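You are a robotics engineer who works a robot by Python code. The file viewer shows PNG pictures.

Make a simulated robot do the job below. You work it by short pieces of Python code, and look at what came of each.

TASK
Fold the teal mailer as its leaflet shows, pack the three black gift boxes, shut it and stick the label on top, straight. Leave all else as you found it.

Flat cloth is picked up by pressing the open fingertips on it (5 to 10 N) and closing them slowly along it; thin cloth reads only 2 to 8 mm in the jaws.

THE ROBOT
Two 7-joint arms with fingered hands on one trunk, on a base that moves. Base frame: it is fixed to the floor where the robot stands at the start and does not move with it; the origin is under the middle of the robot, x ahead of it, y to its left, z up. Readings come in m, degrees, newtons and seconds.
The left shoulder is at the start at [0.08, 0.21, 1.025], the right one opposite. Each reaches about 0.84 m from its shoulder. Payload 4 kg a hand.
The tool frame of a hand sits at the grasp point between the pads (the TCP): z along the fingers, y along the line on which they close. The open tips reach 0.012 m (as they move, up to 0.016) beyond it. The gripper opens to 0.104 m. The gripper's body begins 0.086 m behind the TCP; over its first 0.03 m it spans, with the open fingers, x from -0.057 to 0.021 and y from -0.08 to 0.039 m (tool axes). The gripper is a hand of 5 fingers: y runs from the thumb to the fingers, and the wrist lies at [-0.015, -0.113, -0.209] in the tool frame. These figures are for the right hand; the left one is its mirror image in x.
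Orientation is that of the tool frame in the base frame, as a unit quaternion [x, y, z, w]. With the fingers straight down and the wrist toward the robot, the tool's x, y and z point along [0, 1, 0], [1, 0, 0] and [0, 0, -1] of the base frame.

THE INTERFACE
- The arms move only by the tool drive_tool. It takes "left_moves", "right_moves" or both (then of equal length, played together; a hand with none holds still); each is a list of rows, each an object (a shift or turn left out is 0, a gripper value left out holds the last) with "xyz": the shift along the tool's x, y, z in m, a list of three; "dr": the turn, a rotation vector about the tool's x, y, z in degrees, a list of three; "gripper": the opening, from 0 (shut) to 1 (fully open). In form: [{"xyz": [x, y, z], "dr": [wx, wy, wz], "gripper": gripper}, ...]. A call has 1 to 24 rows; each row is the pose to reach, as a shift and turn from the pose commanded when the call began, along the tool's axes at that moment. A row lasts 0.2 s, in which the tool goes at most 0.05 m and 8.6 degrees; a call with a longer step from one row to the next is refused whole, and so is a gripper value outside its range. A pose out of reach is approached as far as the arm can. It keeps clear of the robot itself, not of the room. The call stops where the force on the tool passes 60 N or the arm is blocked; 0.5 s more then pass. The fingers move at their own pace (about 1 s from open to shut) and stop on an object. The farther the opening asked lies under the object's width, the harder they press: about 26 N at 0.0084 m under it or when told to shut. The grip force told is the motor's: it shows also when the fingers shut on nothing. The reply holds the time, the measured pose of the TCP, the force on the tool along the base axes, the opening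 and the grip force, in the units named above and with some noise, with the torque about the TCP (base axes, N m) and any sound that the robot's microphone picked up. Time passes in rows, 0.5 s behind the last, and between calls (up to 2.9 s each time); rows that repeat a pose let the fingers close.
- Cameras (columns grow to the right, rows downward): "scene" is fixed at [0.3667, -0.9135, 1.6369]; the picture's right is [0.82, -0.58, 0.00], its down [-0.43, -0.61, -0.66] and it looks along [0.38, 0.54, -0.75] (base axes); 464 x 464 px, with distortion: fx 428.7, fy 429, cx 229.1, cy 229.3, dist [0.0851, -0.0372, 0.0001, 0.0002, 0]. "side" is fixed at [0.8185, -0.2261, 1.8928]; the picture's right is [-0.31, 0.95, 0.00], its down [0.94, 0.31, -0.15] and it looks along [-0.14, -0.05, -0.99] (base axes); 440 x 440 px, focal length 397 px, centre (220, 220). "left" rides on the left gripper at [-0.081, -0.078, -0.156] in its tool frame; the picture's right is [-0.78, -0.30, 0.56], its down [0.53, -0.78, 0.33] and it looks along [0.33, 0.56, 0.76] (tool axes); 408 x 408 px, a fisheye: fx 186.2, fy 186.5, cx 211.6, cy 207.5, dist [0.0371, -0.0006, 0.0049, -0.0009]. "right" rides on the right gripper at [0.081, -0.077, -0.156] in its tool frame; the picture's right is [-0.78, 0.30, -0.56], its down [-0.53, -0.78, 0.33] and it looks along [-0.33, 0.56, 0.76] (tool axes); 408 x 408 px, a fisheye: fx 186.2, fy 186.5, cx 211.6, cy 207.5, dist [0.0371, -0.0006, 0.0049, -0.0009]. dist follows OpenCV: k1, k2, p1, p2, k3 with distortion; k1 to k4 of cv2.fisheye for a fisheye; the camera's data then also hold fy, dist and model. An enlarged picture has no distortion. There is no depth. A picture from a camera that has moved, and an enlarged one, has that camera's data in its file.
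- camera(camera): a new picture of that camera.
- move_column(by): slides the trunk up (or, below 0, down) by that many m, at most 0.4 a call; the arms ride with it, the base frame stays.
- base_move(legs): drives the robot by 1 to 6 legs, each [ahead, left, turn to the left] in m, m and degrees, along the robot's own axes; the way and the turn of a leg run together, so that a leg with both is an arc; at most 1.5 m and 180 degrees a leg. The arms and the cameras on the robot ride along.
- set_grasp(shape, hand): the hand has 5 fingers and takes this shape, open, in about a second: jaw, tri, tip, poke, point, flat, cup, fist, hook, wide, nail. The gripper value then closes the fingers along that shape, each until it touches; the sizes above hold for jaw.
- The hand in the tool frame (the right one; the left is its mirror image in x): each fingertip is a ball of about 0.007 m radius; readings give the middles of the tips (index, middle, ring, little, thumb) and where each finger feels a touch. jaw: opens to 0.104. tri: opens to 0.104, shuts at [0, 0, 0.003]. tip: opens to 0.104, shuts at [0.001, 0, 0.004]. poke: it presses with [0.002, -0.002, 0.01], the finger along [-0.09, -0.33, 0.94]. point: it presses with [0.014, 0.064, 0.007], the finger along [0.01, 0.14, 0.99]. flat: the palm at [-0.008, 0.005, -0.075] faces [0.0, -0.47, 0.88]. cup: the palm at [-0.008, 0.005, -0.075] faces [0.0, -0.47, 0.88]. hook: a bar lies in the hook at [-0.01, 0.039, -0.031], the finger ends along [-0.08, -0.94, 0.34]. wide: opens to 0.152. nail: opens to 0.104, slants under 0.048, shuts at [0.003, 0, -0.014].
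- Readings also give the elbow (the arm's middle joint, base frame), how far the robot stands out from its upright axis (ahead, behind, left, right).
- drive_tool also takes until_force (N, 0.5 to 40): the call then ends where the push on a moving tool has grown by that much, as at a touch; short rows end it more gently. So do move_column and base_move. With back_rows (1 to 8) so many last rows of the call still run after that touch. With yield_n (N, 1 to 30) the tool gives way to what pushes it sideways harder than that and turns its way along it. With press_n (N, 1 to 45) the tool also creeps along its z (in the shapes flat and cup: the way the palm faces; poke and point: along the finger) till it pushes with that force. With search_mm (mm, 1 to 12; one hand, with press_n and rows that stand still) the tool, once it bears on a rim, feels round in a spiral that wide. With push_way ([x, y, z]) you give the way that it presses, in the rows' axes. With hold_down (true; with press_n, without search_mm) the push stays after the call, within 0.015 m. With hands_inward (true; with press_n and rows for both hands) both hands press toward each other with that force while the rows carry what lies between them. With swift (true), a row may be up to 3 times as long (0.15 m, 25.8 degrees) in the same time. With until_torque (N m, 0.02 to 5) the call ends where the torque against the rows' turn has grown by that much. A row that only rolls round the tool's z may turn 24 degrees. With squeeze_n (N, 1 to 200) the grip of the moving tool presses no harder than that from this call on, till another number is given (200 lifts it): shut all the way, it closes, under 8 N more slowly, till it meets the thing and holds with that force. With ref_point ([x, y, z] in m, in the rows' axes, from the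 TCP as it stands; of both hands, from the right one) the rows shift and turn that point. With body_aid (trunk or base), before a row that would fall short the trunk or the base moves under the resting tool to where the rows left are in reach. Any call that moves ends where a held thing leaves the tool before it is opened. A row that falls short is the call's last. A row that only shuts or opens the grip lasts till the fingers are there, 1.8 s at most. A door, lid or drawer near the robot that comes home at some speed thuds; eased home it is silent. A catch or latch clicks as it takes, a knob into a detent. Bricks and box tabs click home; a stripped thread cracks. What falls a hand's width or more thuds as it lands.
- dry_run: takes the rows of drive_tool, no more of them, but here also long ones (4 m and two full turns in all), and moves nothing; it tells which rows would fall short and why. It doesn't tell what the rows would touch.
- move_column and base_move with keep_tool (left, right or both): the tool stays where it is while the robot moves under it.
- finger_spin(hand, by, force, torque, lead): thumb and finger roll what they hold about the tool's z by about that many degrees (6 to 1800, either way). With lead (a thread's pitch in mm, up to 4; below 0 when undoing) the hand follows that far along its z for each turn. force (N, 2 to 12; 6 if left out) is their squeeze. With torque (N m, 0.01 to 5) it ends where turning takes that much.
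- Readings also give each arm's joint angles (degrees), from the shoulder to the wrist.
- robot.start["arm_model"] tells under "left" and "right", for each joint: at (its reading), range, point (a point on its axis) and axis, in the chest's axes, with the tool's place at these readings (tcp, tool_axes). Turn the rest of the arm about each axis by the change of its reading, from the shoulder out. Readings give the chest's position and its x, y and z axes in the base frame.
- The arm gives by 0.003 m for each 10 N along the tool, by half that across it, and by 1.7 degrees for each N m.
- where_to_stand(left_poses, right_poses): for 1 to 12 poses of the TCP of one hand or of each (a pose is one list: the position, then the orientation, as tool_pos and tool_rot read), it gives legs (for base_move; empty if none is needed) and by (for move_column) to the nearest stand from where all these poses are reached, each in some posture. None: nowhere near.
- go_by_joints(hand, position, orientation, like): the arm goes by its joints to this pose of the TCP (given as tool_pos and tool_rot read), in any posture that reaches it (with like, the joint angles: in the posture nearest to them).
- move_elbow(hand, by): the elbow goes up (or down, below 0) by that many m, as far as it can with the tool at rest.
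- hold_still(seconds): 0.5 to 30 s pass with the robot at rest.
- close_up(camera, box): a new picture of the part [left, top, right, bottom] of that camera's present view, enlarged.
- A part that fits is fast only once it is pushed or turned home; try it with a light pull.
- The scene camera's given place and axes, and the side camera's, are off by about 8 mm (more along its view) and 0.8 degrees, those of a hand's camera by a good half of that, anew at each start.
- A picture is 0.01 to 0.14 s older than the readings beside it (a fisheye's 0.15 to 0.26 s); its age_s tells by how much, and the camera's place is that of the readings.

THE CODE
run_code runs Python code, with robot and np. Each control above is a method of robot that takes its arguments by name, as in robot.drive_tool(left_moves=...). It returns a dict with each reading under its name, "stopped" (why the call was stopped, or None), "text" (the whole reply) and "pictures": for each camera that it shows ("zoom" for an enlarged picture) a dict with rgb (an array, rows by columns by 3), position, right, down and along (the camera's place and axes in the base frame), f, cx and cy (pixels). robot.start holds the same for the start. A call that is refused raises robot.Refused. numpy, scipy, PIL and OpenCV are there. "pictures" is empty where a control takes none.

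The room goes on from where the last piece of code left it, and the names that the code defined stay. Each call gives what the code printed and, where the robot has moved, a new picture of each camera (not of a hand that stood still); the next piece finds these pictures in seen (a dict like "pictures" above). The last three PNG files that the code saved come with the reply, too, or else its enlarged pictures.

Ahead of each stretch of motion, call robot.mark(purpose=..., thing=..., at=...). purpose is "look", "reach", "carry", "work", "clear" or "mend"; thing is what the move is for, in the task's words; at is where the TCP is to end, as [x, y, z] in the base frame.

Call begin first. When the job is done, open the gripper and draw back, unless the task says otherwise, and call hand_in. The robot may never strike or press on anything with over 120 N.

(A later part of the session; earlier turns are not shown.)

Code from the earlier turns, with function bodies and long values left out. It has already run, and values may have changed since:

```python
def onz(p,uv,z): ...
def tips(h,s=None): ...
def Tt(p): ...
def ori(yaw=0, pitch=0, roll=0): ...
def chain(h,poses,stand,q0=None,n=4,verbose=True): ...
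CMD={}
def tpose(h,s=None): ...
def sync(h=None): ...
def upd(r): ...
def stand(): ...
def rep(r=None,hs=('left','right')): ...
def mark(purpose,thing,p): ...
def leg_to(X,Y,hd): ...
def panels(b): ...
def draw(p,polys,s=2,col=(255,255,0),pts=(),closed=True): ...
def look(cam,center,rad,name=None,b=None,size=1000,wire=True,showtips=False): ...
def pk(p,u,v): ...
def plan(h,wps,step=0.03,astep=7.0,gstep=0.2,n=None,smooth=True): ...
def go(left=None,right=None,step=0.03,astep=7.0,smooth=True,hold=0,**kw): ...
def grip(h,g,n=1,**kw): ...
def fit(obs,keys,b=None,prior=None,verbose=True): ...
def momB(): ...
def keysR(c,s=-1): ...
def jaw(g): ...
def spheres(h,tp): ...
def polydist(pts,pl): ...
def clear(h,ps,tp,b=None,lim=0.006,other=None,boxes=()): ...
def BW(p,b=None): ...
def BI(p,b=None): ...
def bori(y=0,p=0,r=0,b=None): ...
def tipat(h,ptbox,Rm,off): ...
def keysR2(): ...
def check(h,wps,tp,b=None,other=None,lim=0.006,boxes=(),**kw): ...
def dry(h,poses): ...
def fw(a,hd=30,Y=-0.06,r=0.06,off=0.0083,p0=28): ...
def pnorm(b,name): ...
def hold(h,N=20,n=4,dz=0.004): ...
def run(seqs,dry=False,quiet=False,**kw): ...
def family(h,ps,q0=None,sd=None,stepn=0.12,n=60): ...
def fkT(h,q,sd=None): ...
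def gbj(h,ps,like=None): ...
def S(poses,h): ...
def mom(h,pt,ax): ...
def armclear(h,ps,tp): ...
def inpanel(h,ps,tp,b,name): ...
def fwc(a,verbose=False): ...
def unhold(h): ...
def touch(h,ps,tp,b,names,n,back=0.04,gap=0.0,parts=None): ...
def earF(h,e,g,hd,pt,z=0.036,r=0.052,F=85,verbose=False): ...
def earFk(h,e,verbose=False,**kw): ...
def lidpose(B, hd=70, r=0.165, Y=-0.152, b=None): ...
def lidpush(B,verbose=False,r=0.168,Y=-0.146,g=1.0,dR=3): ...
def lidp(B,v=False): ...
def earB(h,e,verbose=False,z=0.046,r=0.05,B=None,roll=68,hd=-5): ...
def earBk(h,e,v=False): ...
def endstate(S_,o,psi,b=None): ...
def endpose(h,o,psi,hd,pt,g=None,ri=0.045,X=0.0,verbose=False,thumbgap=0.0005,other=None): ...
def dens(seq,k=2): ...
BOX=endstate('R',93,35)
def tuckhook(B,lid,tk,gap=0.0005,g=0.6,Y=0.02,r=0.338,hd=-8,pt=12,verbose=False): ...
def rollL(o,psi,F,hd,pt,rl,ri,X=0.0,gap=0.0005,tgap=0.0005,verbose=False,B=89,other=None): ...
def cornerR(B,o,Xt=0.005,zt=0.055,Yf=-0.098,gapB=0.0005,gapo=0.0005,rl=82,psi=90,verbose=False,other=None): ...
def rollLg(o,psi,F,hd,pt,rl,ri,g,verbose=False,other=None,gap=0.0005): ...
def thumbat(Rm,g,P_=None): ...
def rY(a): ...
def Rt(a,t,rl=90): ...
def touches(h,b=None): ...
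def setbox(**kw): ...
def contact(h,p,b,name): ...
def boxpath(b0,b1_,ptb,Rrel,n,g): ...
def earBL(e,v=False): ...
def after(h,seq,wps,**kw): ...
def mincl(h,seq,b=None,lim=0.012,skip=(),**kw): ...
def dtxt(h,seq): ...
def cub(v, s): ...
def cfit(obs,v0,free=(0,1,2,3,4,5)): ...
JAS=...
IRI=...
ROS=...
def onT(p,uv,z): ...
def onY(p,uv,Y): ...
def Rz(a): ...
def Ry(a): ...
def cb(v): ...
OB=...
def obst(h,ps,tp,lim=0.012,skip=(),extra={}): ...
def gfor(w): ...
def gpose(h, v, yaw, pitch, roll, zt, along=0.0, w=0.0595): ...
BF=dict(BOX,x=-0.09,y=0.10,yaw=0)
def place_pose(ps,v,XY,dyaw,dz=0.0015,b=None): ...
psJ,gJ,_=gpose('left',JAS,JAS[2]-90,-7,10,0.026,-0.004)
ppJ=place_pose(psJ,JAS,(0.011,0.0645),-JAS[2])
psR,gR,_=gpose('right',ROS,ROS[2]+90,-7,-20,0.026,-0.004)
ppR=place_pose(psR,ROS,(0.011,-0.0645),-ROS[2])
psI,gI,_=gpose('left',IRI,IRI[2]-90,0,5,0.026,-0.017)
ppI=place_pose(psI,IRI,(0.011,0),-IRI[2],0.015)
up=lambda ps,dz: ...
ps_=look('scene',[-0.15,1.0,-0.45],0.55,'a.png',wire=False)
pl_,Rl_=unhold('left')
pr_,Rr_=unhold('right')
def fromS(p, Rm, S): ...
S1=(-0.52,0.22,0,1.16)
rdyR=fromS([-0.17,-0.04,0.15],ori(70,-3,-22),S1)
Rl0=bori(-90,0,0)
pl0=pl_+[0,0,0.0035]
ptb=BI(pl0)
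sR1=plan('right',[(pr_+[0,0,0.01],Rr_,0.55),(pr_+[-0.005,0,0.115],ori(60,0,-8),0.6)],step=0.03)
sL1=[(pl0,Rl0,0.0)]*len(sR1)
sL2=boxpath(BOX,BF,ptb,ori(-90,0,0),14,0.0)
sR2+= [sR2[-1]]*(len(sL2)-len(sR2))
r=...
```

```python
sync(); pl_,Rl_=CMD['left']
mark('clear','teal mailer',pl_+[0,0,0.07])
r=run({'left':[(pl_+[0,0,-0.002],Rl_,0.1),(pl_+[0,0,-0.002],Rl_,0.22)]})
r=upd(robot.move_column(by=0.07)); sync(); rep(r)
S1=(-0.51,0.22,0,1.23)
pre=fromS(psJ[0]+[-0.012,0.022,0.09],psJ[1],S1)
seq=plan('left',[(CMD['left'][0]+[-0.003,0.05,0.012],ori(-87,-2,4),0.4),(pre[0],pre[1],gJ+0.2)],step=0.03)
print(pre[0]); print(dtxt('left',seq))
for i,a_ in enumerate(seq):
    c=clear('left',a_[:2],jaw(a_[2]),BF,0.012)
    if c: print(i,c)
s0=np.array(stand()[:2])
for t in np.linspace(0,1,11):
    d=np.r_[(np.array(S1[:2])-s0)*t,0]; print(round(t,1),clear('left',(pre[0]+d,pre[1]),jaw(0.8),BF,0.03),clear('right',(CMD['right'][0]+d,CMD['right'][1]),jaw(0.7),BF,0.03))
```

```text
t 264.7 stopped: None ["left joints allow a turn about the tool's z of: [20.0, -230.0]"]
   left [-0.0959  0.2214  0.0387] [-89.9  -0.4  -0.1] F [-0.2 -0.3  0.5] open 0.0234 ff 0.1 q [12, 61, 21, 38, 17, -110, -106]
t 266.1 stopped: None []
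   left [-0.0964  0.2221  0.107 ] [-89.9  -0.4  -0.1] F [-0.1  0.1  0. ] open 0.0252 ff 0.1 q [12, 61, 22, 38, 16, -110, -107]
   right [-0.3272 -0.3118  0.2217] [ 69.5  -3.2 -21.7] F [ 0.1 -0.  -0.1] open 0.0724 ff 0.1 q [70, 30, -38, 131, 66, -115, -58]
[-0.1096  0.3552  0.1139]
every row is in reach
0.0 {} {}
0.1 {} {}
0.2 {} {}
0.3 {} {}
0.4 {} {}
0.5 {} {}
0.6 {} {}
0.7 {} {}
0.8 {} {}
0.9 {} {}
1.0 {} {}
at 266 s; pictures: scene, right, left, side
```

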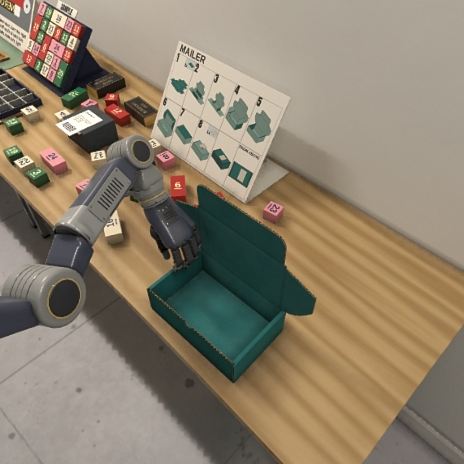

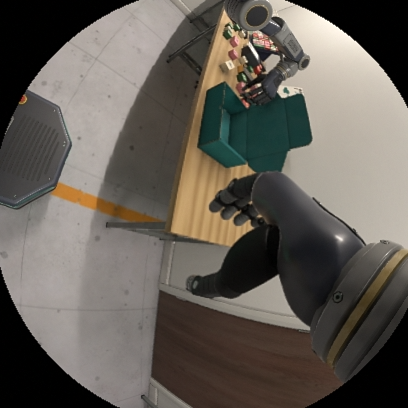

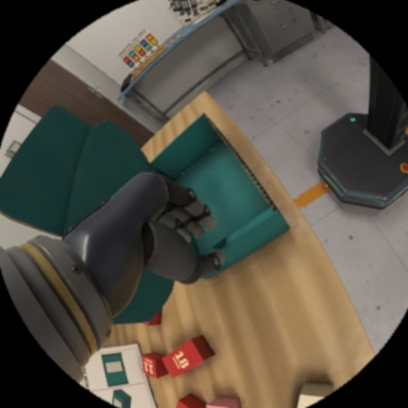

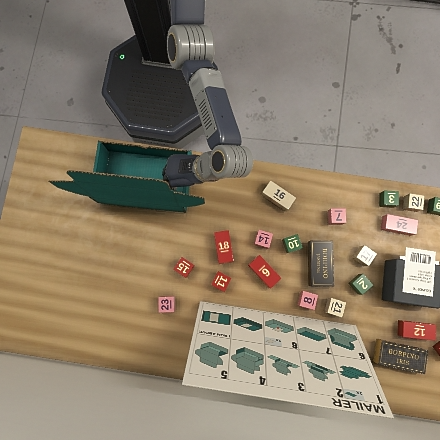

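```python
mark('reach','black gift box JASMINE',psJ[0])
r=run({'left':seq})
if not r.get('failed'):
    r=upd(robot.base_move(legs=[leg_to(*S1[:3])])); sync(); rep(r); print(stand())
pa=look('side',[-0.07,0.1,0.08],0.20,'a.png',b=BF)
pb=look('scene',[-0.07,0.1,0.1],0.22,'b.png',b=BF)
pc=look('left',[0.069,0.609,0.03],0.11,'c.png',wire=False)
```

```text
t 267.6 stopped: None ["left joints allow a turn about the tool's z of: [50.0, -270.0]"]
   left [-0.1084  0.3541  0.1141] [-82.4  -6.7   9.7] F [ 0.4  0.3 -0.4] open 0.0769 ff 0.0 q [24, 59, 21, 44, 14, -107, -115]
t 270.2 stopped: None []
   left [0.0537 0.6199 0.1155] [-82.   -6.9   9.9] F [-0.5  1.1 -0.3] open 0.0772 ff 0.0 q [24, 59, 20, 45, 14, -107, -115]
   right [-0.1573 -0.0465  0.2225] [ 70.   -3.3 -21.7] F [-0.   0.5  0. ] open 0.0724 ff 0.1 q [70, 30, -38, 131, 66, -115, -57]
(np.float64(-0.5101854693200716), np.float64(0.2094080916457544), np.float64(0.3951918143791353), 1.2308)
at 270 s; pictures: scene, right, left, side, a.png, b.png, c.png
```

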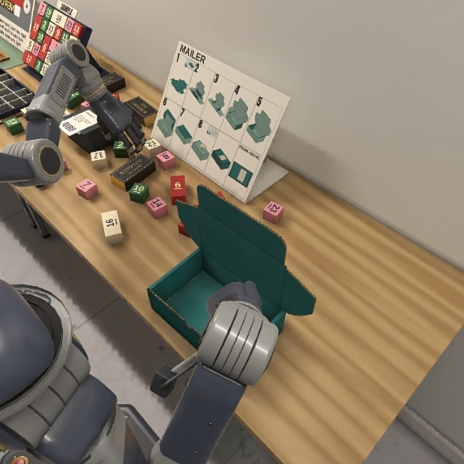

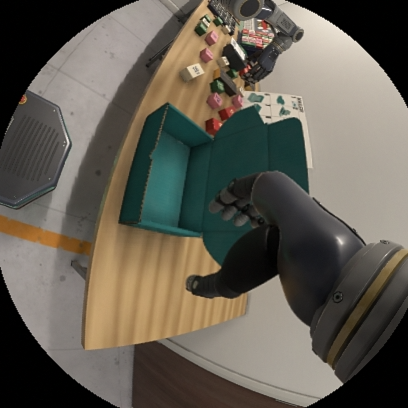

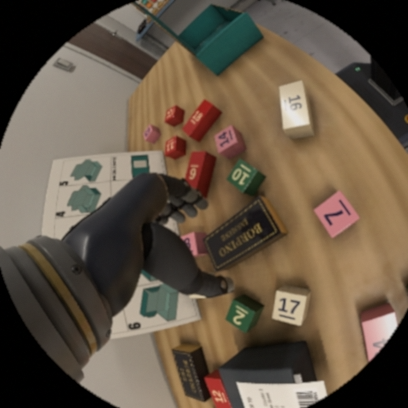

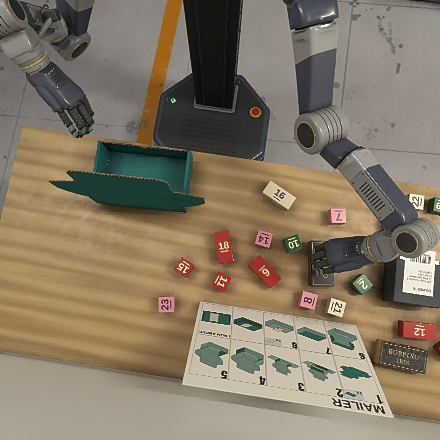

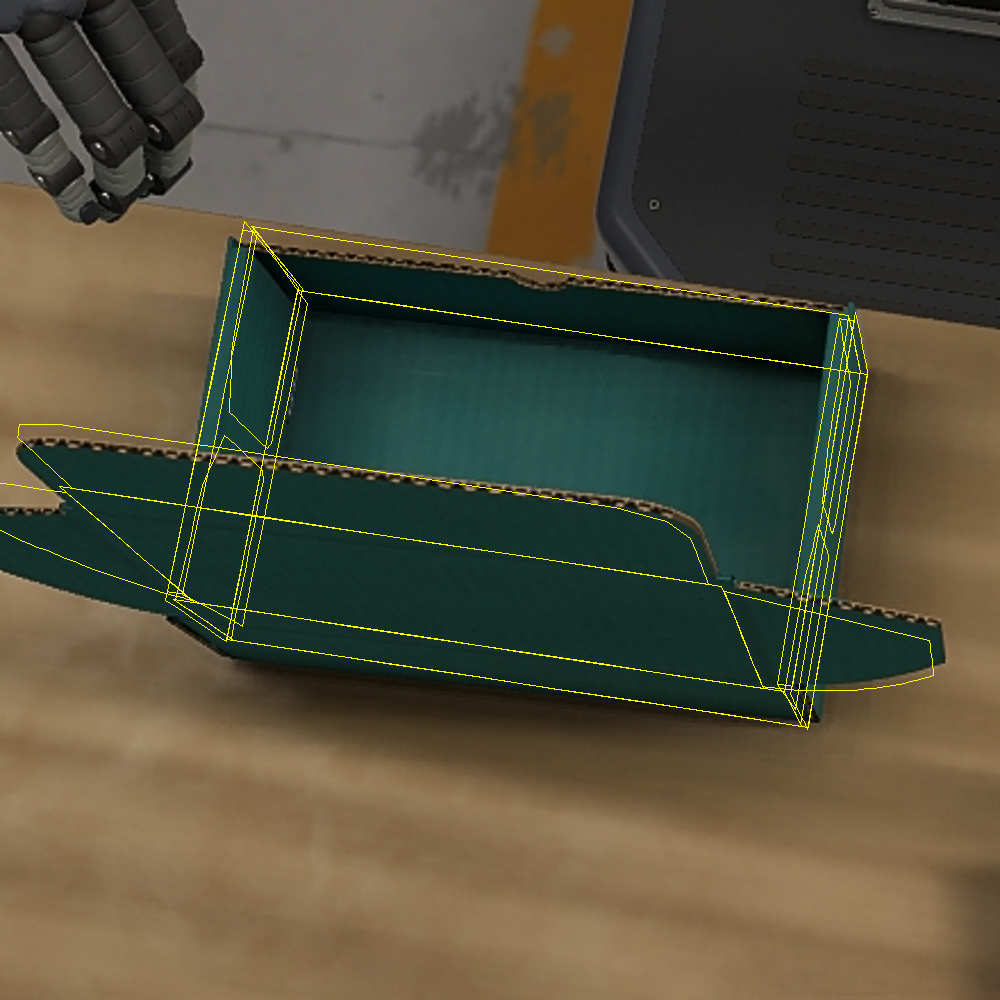

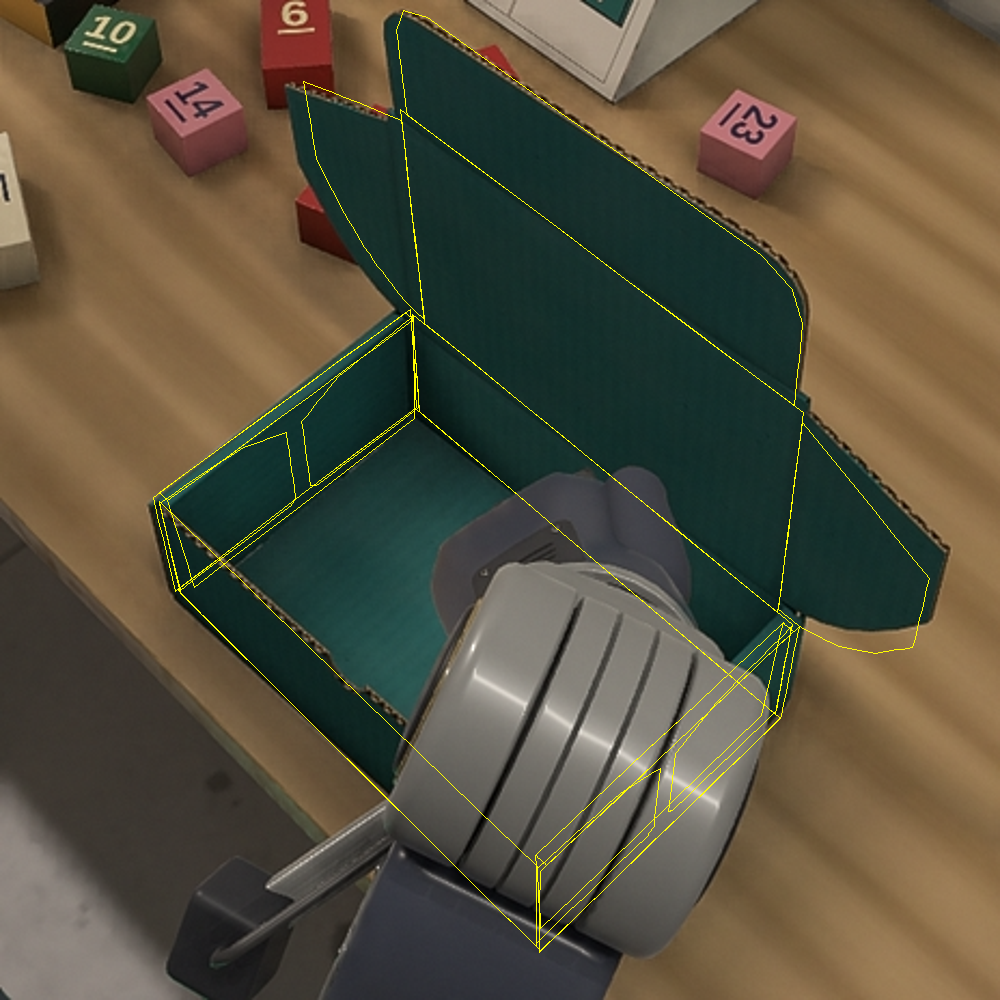

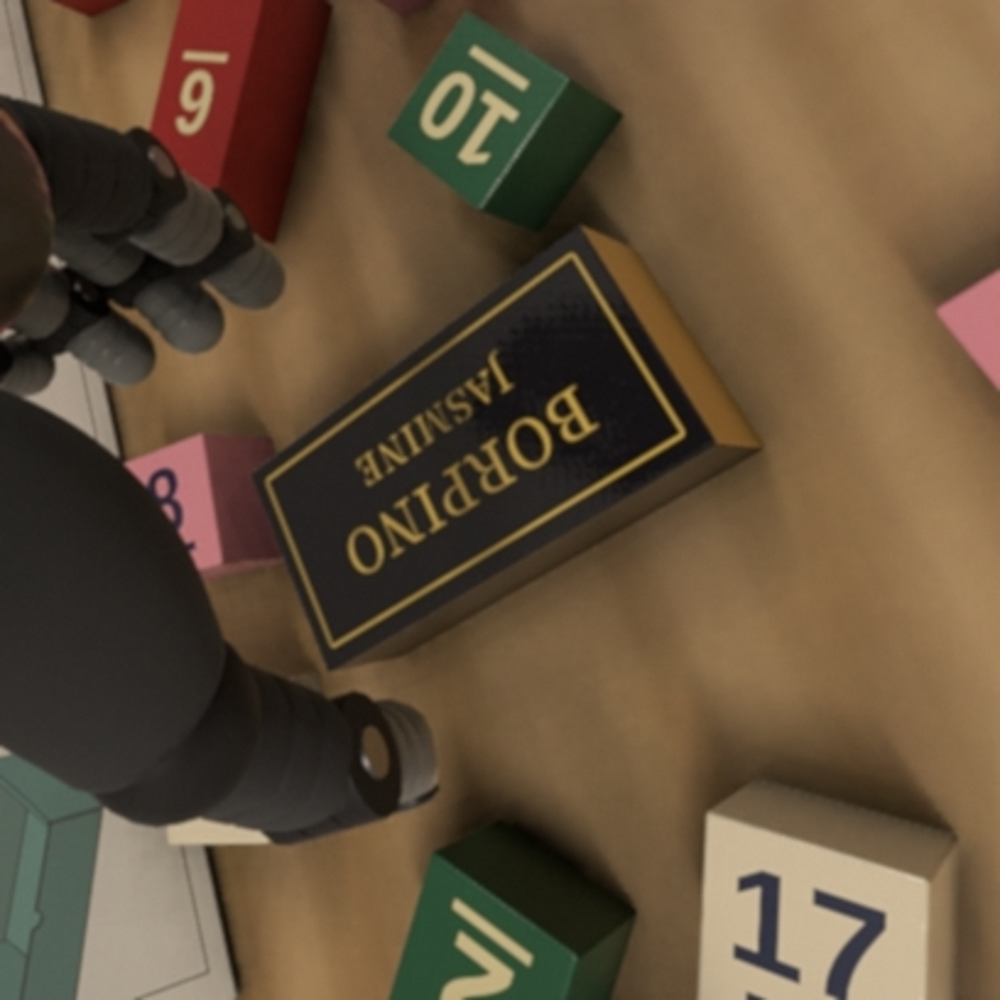

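```python
BOX=fit([(pa,(229,236),'oR',(-0.0775,-0.201)),(pa,(853,303),'oL',(-0.0775,0.201)),(pa,(236,659),'base',(0.0765,-0.1225)),(pa,(819,722),'base',(0.0765,0.1225)),(pa,(735,577),'lid',(0.3035,0.1115)),
 (pb,(810,398),'lid',(0.3035,-0.1115)),(pb,(148,503),'oL',(-0.0775,0.201)),(pb,(176,595),'base',(-0.0765,0.1225)),(pb,(286,86),'dL',(0.272,0.18)),(pb,(949,548),'dR',(0.272,-0.18)),(pa,(942,624),'dL',(0.272,0.18))],['x','y','yaw','lid','dL','dR'],BF)
J2=cfit([(pc,(582,225),(-1,-1,1)),(pc,(717,444),(-1,1,1)),(pc,(328,669),(1,1,1)),(pc,(253,474),(1,-1,1)),(pc,(762,447),(-1,1,0))],JAS,free=(0,1,2))
BF=dict(BOX)
```

```text
{'x': (-0.0879, 0.5), 'y': (0.1008, 0.4), 'yaw': (2.43, 0.2), 'lid': (2.7159, 0.4), 'dL': (0.8144, 1.0), 'dR': (-0.2813, 1.2)}
res mm [2.4 1.1 1.2 0.4 0.6 1.2 1.6 0.9 0.7 0.7 0.7]
[0.0703 0.6092 7.8358 0.1201 0.0593 0.0334] res [0.6 0.3 0.4 0.4 0.3]
at 270 s; pictures: none, as the robot has not moved
```

```python
JAS[0]=0.0697
psJ,gJ,_=gpose('left',JAS,JAS[2]-90,-7,10,0.026,-0.004)
mark('reach','black gift box JASMINE',psJ[0])
r=go(left=[(psJ[0]+[-0.002,0.001,0.04],psJ[1],gJ+0.2),(psJ[0]+[0,0,0.012],psJ[1],gJ+0.2)],step=0.025)
r=run({'left':[(psJ[0]+[0,0,0.003],psJ[1],gJ+0.2),(psJ[0],psJ[1],gJ+0.2)]})
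print(np.round(psJ[0],4))
r=grip('left',0.4,squeeze_n=12)
print(np.round(Tt(tips('left')),4))
pc=look('left',[0.069,0.609,0.03],0.10,'c.png',wire=False)
```

```text
!! off left [ 0.0003  0.0021 -0.0038] 0.1
t 271.6 stopped: None ["left joints allow a turn about the tool's z of: [20.0, -230.0]"]
   left [0.0665 0.6101 0.0321] [-82.   -6.9   9.9] F [0.2 0.7 0.4] open 0.0772 ff 0.1 q [24, 56, 20, 33, 15, -94, -120]
t 272.3 stopped: None ["left joints allow a turn about the tool's z of: [20.0, -230.0]"]
   left [0.0669 0.6073 0.0249] [-82.   -6.9   9.9] F [ 0.4 -0.2 -1.6] open 0.0772 ff 0.1 q [24, 56, 20, 32, 15, -93, -120]
[0.0662 0.608  0.0239]
t 273.4 stopped: None ['left_touch: [[-0.006, 0.0301, 0.0033], [0.0107, 0.0298, 0.0041], [0.028, 0.0285, 0.0007], -, [-0.0009, -0.03, 0.0021]]', "left joints allow a turn about the tool's z of: [20.0, -230.0]"]
   left [0.0667 0.6069 0.0248] [-82.   -6.9   9.9] F [-0.1 -0.8  0.3] open 0.0544 ff 12.0 q [24, 56, 20, 32, 15, -93, -120]
[[0.0671 0.5727 0.0157]
 [0.083  0.5748 0.0187]
 [0.0994 0.5769 0.024 ]
 [0.1112 0.5796 0.0412]
 [0.0605 0.6419 0.0262]]
at 273 s; pictures: scene, left, side, c.png
```

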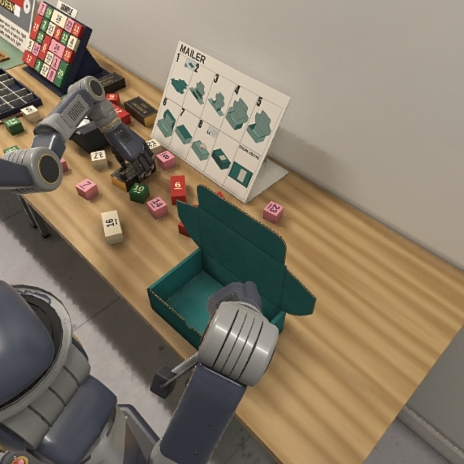

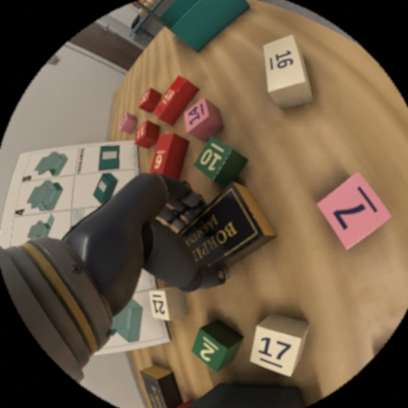

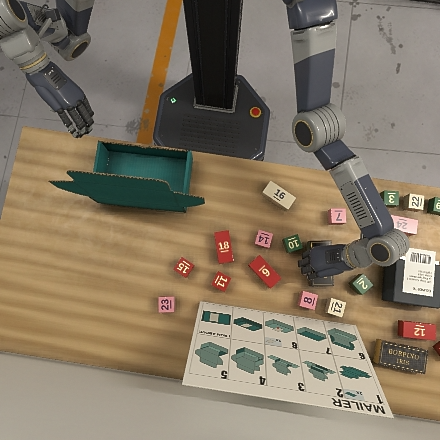

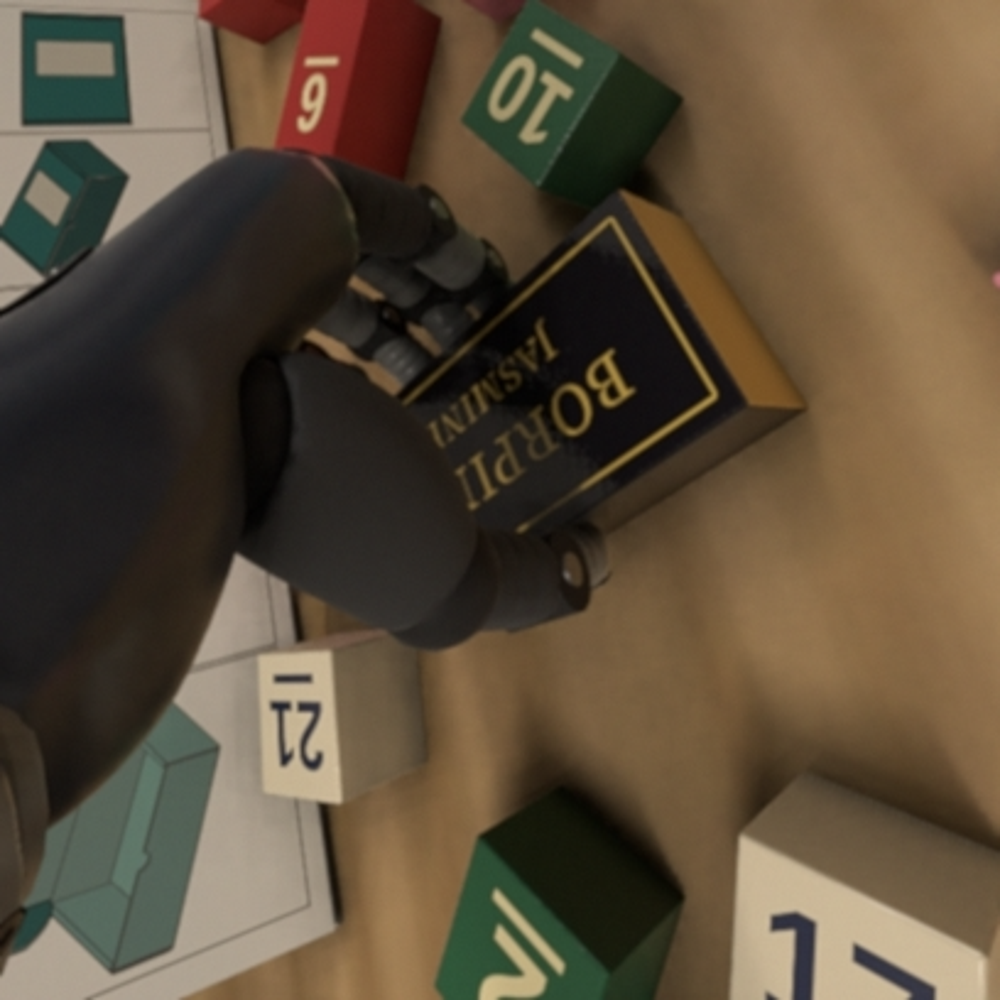

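```python
sync('left'); gp=CMD['left']
def rel(ps,v):  # gift box frame in the tool frame
    return (ps[1].T@(np.array([v[0],v[1],v[5]/2])-ps[0]), ps[1].T@Rz(v[2]))
HALF=np.array([0.06,0.0297,0.0167])
GP=np.array([[a,b_,c] for a in np.linspace(-1,1,7) for b_ in (-1,0,1) for c in (-1,0,1)])*HALF
def gift_at(ps,rl): return ps[0]+ps[1]@rl[0], ps[1]@rl[1]
def tool_for(rl,XY,zb,b=None,yaw=0):
    b=b or BOX; Rg=Rz(b['yaw']+yaw); Rm=Rg@rl[1].T; return (BW([XY[0],XY[1],zb+HALF[2]],b)-Rm@rl[0],Rm)
def gclear(ps,rl,b=None,lim=0.01,extra={}):
    c,Rg=gift_at(ps,rl); P_=c+GP@Rg.T; out={}
    for k_,(M,pl) in panels(b or BOX).items():
        d=polydist(P_,pl).min()-0.00075
        if d<lim: out[k_]=round(float(d)*1000)
    for k_,(cen,Rb,half) in {**OB,**extra}.items():
        q=np.abs((P_-cen)@Rb)-half; d=(np.linalg.norm(np.maximum(q,0),axis=1)+np.minimum(q.max(1),0)).min()
        if d<lim and k_!='table': out[k_]=round(float(d)*1000)
    return out
rlJ=rel(gp,JAS)
w1=tool_for(rlJ,(-0.012,0.15),0.102); w2=tool_for(rlJ,(-0.004,0.058),0.094)
seq=plan('left',[(gp[0]+[0,0,0.02],gp[1],0.4),(gp[0]+[-0.008,-0.004,0.055],gp[1],0.4),(np.array([-0.06,0.45,0.115]),ori(-85,-7,10),0.4),w1+(0.4,),w2+(0.4,)],step=0.03)
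print(len(seq),dtxt('left',seq))
for i,a_ in enumerate(seq):
    c={**clear('left',a_[:2],jaw(0.56),BOX,0.012,other=('right',tpose('right'),jaw(0.7))),**gclear(a_,rlJ)}
    if c: print(i,c)
```

```text
19 every row is in reach
at 273 s; pictures: scene, side
```

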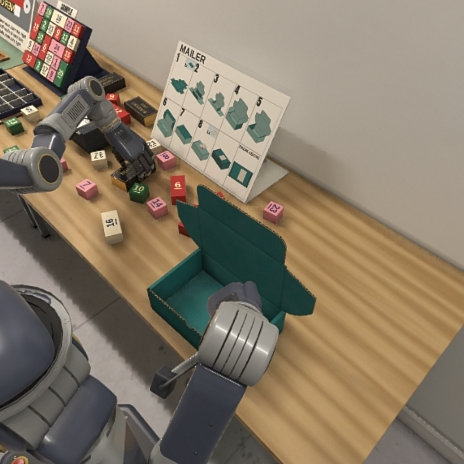

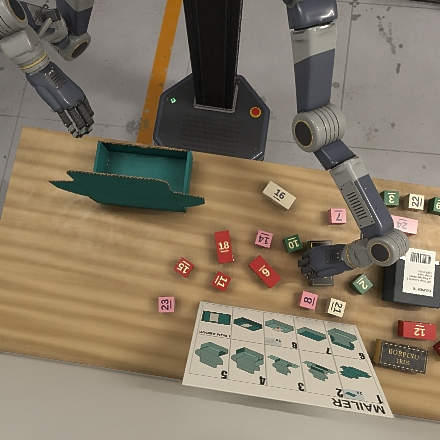

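```python
ppJ=tool_for(rlJ,(0.010,0.0645),0.0015)
mark('carry','black gift box JASMINE',ppJ[0])
r=run({'left':seq})
def gdraw(p,c,Rg,name):
    E=[]
    for a in range(3):
        for s1 in (-1,1):
            for s2 in (-1,1):
                v=np.zeros((2,3)); v[:,a]=[-1,1]; v[:,(a+1)%3]=s1; v[:,(a+2)%3]=s2; E.append(c+(v*HALF)@Rg.T)
    I=draw(p,E+[panels(BOX)[k_][1] for k_ in ('sL','sR','F','B')],s=p['s']); I.save(name)
c,Rg=gift_at(tpose('left'),rlJ); print(np.round(BI(c),4))
pc=look('left',c,0.13,None,wire=False); gdraw(pc,c,Rg,'c.png')
pa=look('side',c,0.15,None,wire=False); gdraw(pa,c,Rg,'a.png')
```

```text
t 278.4 stopped: None ['left_touch: [[-0.0057, 0.0308, 0.0047], [0.011, 0.0305, 0.005], [0.0271, 0.0292, 0.0015], -, [0.0003, -0.0297, 0.0019]]', "left joints allow a turn about the tool's z of: [160.0, -140.0]"]
   left [-0.0989  0.1547  0.1193] [-87.6  -6.9  10.1] F [ 0.1 -0.1  0.7] open 0.0537 ff 12.0 q [-13, 29, -23, 98, 28, -96, -44]
[-0.0053  0.0563  0.1112]
at 278 s; pictures: scene, left, side, c.png, a.png
```

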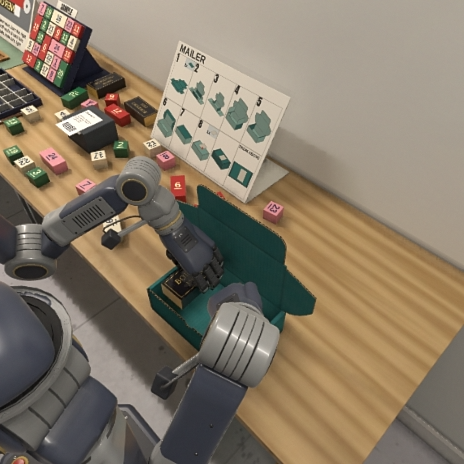

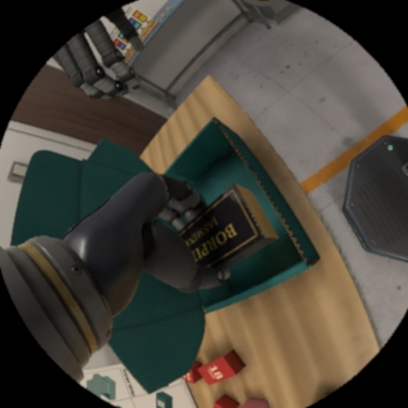

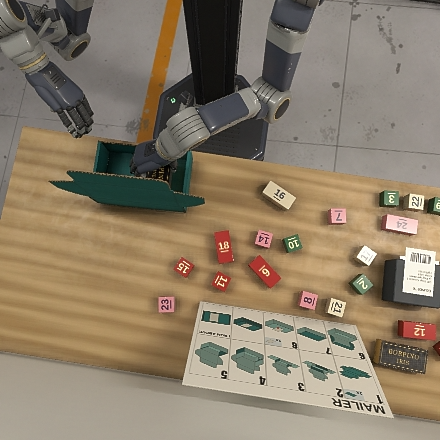

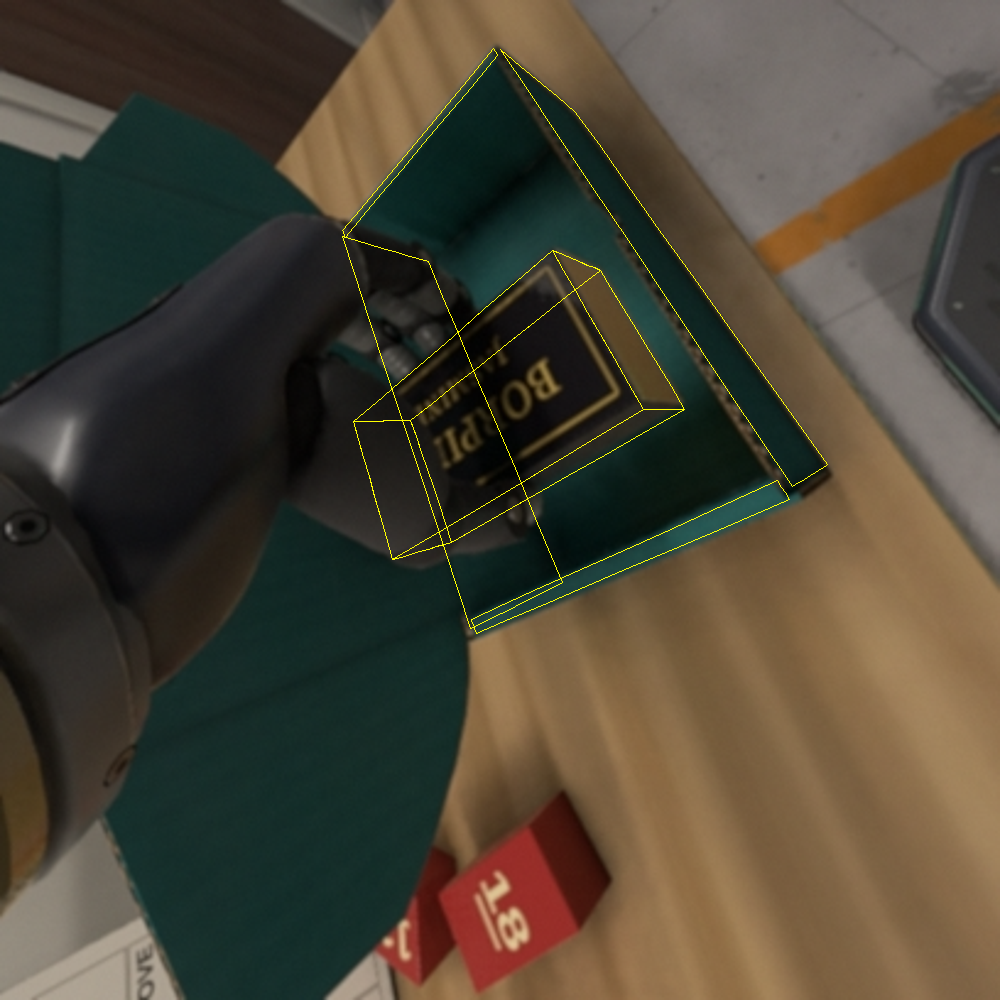

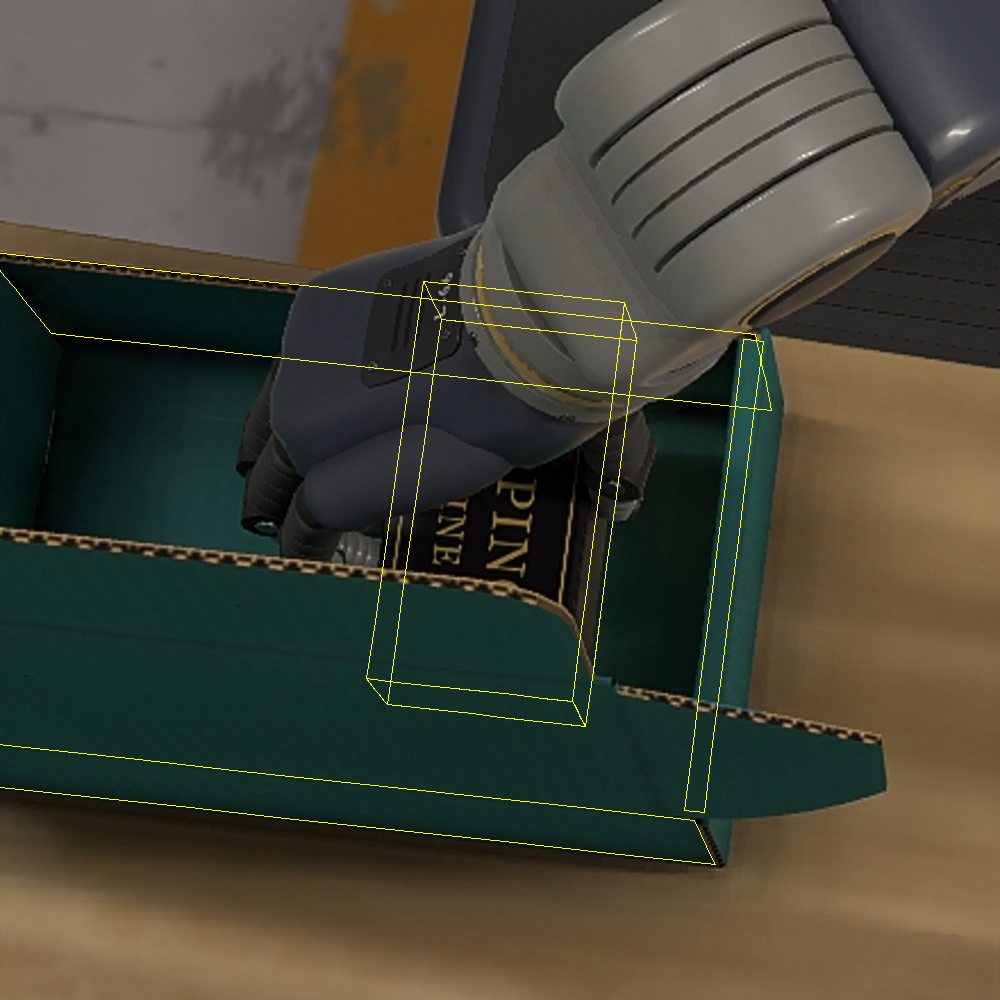

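```python
sync('left')
seq=plan('left',[tool_for(rlJ,(0.004,0.059),0.055)+(0.4,),tool_for(rlJ,(0.009,0.063),0.02)+(0.4,),tool_for(rlJ,(0.010,0.0645),0.008)+(0.4,)],step=0.02)
for i,a_ in enumerate(seq):
    c={**clear('left',a_[:2],jaw(0.56),BOX,0.005),**gclear(a_,rlJ,lim=0.005)}
    if c: print(i,c)
r=run({'left':seq}); sync('left')
print(np.round(BI(gift_at(tpose('left'),rlJ)[0]),4))
r=run({'left':[tool_for(rlJ,(0.010,0.0645),z)+(0.4,) for z in (0.004,0.0015,-0.001)]},until_force=2.0)
print(np.round(BI(gift_at(tpose('left'),rlJ)[0]),4))
```

```text
t 280.0 stopped: None ['left_touch: [[-0.0056, 0.0291, 0.0042], [0.0088, 0.0294, 0.0048], [0.0267, 0.0289, -0.0007], -, [-0.0002, -0.0303, 0.0027]]', "left joints allow a turn about the tool's z of: [150.0, -150.0]"]
   left [-0.0808  0.1657  0.0324] [-87.6  -6.9   9.9] F [-0.4  0.1 -0.2] open 0.0533 ff 12.1 q [-10, 22, -24, 88, 27, -82, -54]
[0.0132 0.0665 0.0243]
t 281.2 stopped: stopped in row 3 (left hand): the force on the tool changed by as much as was asked; the commanded pose now lies on the row's line, as far along as the tool got ['left_touch: [[-0.0063, 0.0306, 0.0037], [0.0097, 0.0299, 0.0051], [0.0265, 0.0291, -0.0007], -, [0.0005, -0.0295, 0.002]]', "left joints allow a turn about the tool's z of: [150.0, -150.0]", "stopped in row 3 (left hand): the force on the tool changed by as much as was asked; the commanded pose now lies on the row's line, as far along as the tool got"]
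   left [-0.0862  0.1619  0.0273] [-87.6  -6.9   9.9] F [ 0.1 -0.4 -0.2] open 0.0533 ff 12.0 q [-10, 21, -24, 88, 27, -81, -54]
[0.0076 0.0629 0.0192]
at 281 s; pictures: scene, left, side
```

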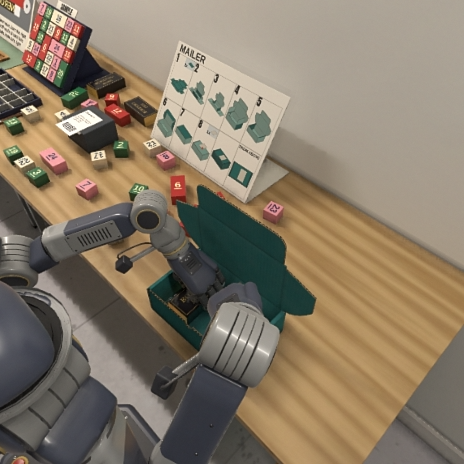

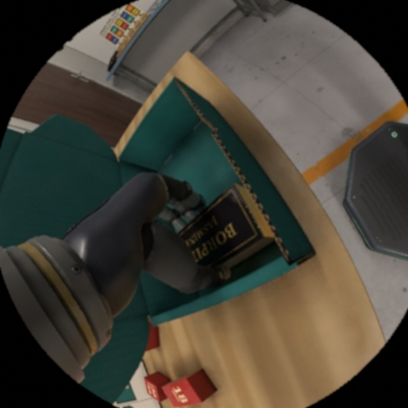

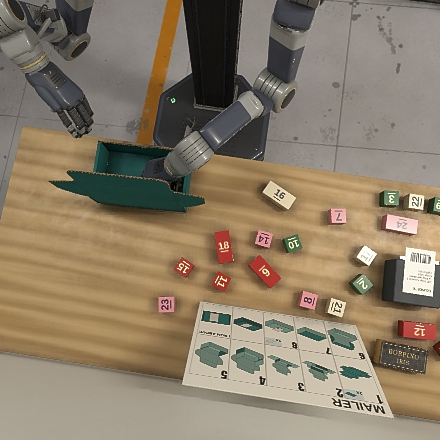

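```python
sync('left')
pp=tool_for(rlJ,(0.0105,0.065),0.0015)
exb=Rz(BOX['yaw'])[:,0]; eyb=Rz(BOX['yaw'])[:,1]
r=run({'left':[pp+(0.4,),pp+(0.4,)]})
print(np.round(BI(gift_at(tpose('left'),rlJ)[0]),4))
S2=(-0.47,0.66,-10,1.23)
rdyL=(np.array([0.0,0.42,0.145]),ori(6,0,5))
seq=[(pp[0]-eyb*0.001,pp[1],0.62),(pp[0]-eyb*0.001,pp[1],0.62)]
seq+=after('left',seq,[(pp[0]-eyb*0.0015+[0,0,0.025],pp[1],0.62),(pp[0]-eyb*0.006-exb*0.008+[0,0,0.085],pp[1],0.66),(np.array([-0.11,0.23,0.135]),ori(-62,-4,9),0.7),(np.array([-0.095,0.33,0.145]),ori(-25,-1,6),0.7),rdyL+(0.7,)],step=0.028,astep=7.5)
print(len(seq),dtxt('left',seq))
for i,a_ in enumerate(seq):
    c={**clear('left',a_[:2],jaw(a_[2]),BOX,0.008 if i>6 else 0.002,other=('right',tpose('right'),jaw(0.7))),**obst('left',a_[:2],jaw(a_[2]),0.02,skip=['table'])}
    if c: print(i,c)
```

```text
t 281.7 stopped: None ['left_touch: [[-0.0056, 0.0296, 0.0035], [0.0111, 0.0296, 0.0041], [0.0268, 0.0288, 0.001], -, [0.0005, -0.0291, 0.0024]]', "left joints allow a turn about the tool's z of: [150.0, -150.0]"]
   left [-0.0834  0.164   0.0279] [-87.7  -6.9  10. ] F [-0.8 -1.3  1.9] open 0.0534 ff 12.2 q [-10, 21, -24, 88, 27, -81, -54]
[0.0105 0.065  0.0198]
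19 every row is in reach
at 282 s; pictures: scene, side
```

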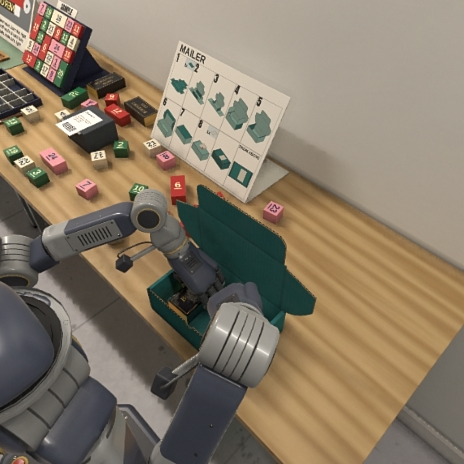

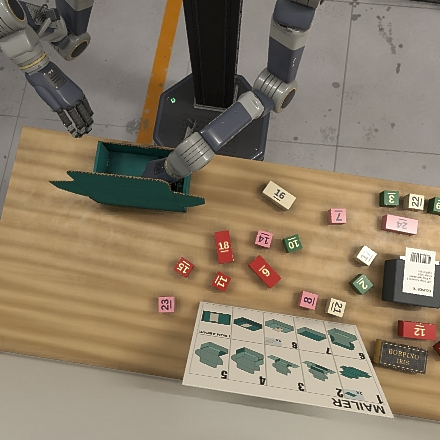

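```python
mark('clear','black gift box JASMINE',seq[6][0])
r=run({'left':seq})
if not r.get('failed'):
    mark('reach','black gift box IRIS',psI[0])
    r=upd(robot.base_move(legs=[leg_to(*S2[:3])])); sync(); rep(r); print(stand())
pa=look('side',[-0.07,0.1,0.05],0.17,'a.png')
pc=look('left',[0.25,0.84,0.03],0.15,'c.png',wire=False)
```

```text
t 286.5 stopped: None ["left joints allow a turn about the tool's z of: [210.0, -180.0]"]
   left [-0.0002  0.4206  0.1453] [6.  0.2 5.3] F [-0.2  0.1 -0.6] open 0.0713 ff 0.0 q [2, 24, -7, 106, -8, -94, 6]
t 289.1 stopped: None []
   left [0.0721 0.7878 0.1455] [-4.3  0.2  5. ] F [-0.8 -0.3 -0.8] open 0.0713 ff 0.0 q [2, 24, -7, 106, -8, -94, 6]
   right [-0.1684  0.3559  0.2229] [ 59.7  -3.4 -21.9] F [-0.   0.9  0. ] open 0.0724 ff 0.0 q [70, 30, -38, 131, 66, -115, -58]
(np.float64(-0.4703778456009739), np.float64(0.6699247613699227), np.float64(-10.404808185620865), 1.2316)
at 289 s; pictures: scene, right, left, side, a.png, c.png
```

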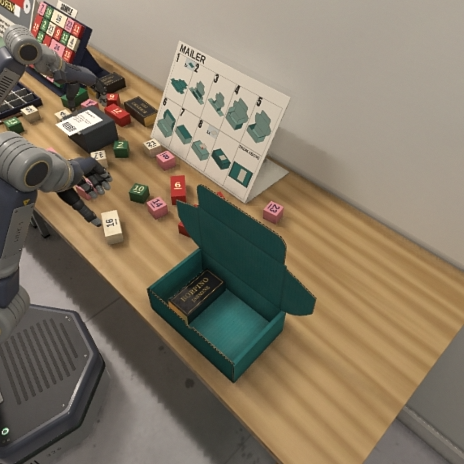

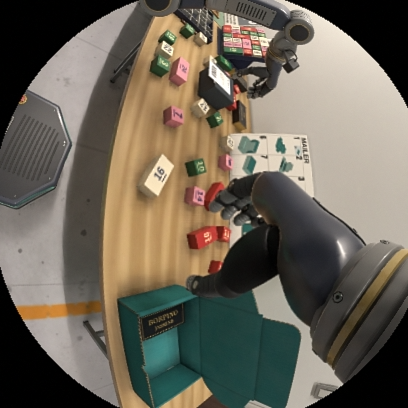

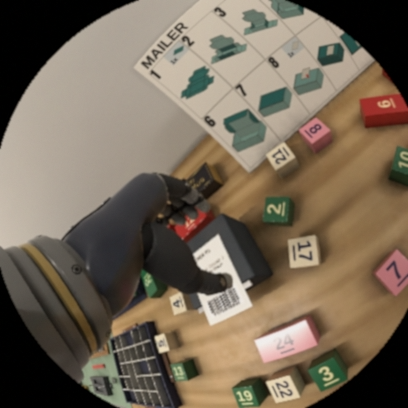

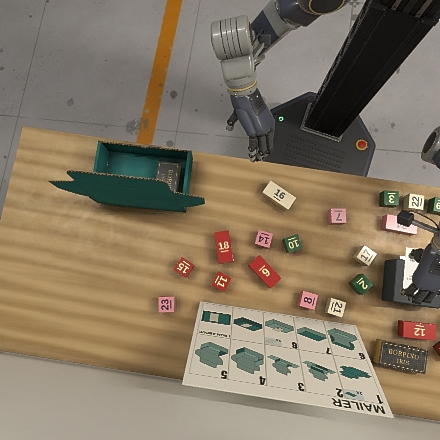

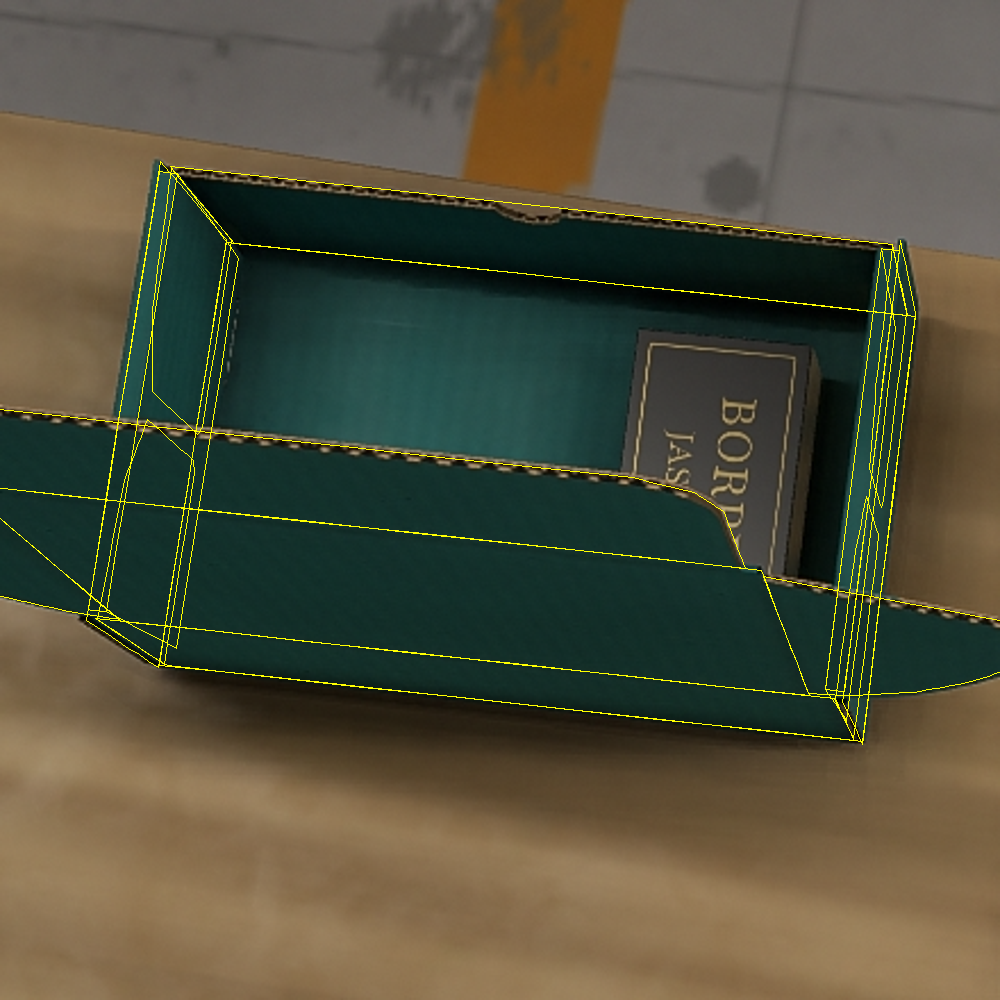

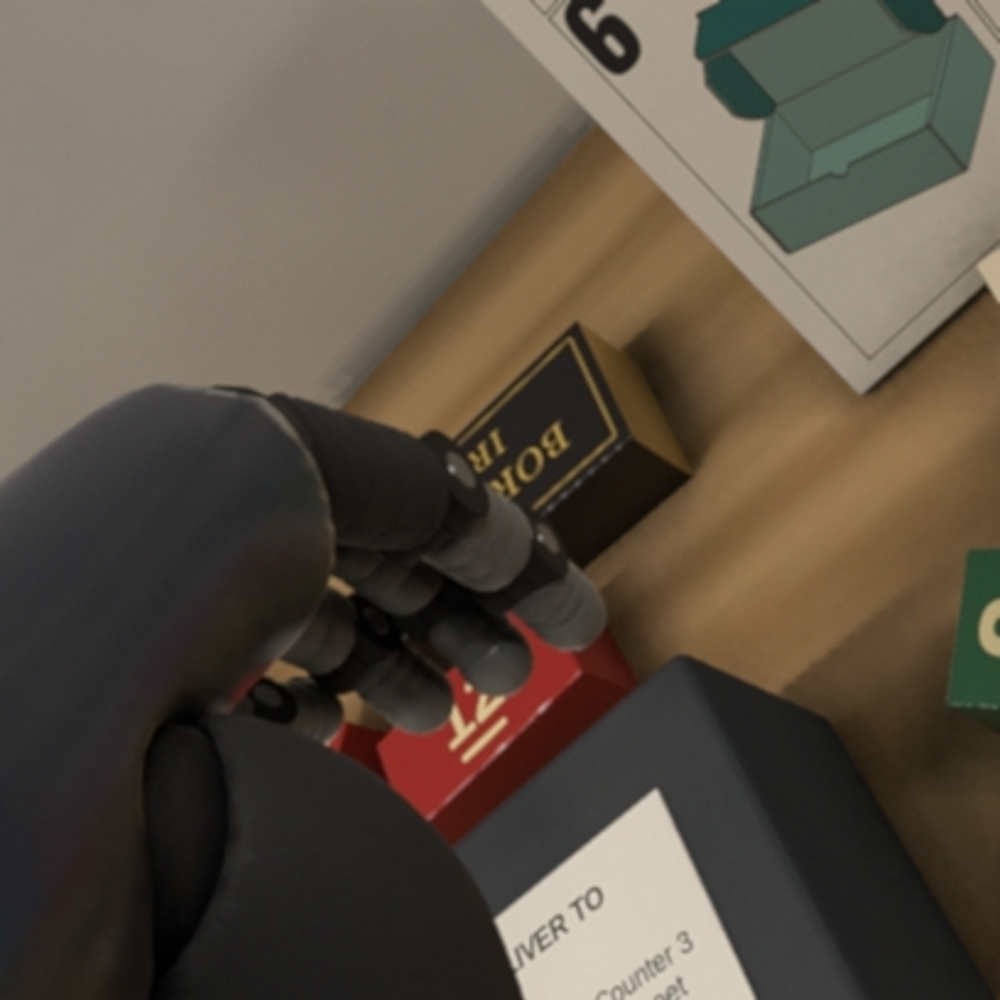

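```python
I2=cfit([(pc,(577,321),(-1,-1,1)),(pc,(630,437),(-1,1,1)),(pc,(693,473),(-1,1,0)),(pc,(630,350),(-1,-1,0))],IRI,free=(0,1))
psI,gI,zs=gpose('left',IRI,IRI[2]-90,0,4,0.0255,-0.018); print(gI,zs)
seq=plan('left',[(psI[0]+[-0.06,-0.005,0.105],psI[1],gI+0.17),(psI[0]+[0.0,0,0.05],psI[1],gI+0.17),(psI[0]+[0.001,0,0.016],psI[1],gI+0.17)],step=0.027)
seq+=[(psI[0]+[0.001,0,0.005],psI[1],gI+0.17),(psI[0]+[0.001,0,0],psI[1],gI+0.17)]
print(len(seq),dtxt('left',seq))
for i,a_ in enumerate(seq):
    c=obst('left',a_[:2],jaw(a_[2]),0.025,skip=['table'],extra={'iris':cb(IRI)})
    if c: print(i,c)
```

```text
[ 0.2763  0.8488 86.5656  0.1208  0.0595  0.0328] res [1.7 1.1 0.8 3.1]
0.5625006675720214 [0.0241 0.0247 0.0299 0.0468 0.0255]
12 every row is in reach
9 {'r12': ('thbT', 7), 'iris': ('thbT', 10)}
10 {'r12': ('thbT', 4), 'iris': ('thbT', 7)}
11 {'r12': ('thbT', 4), 'iris': ('thbT', 7)}
at 289 s; pictures: scene, side
```

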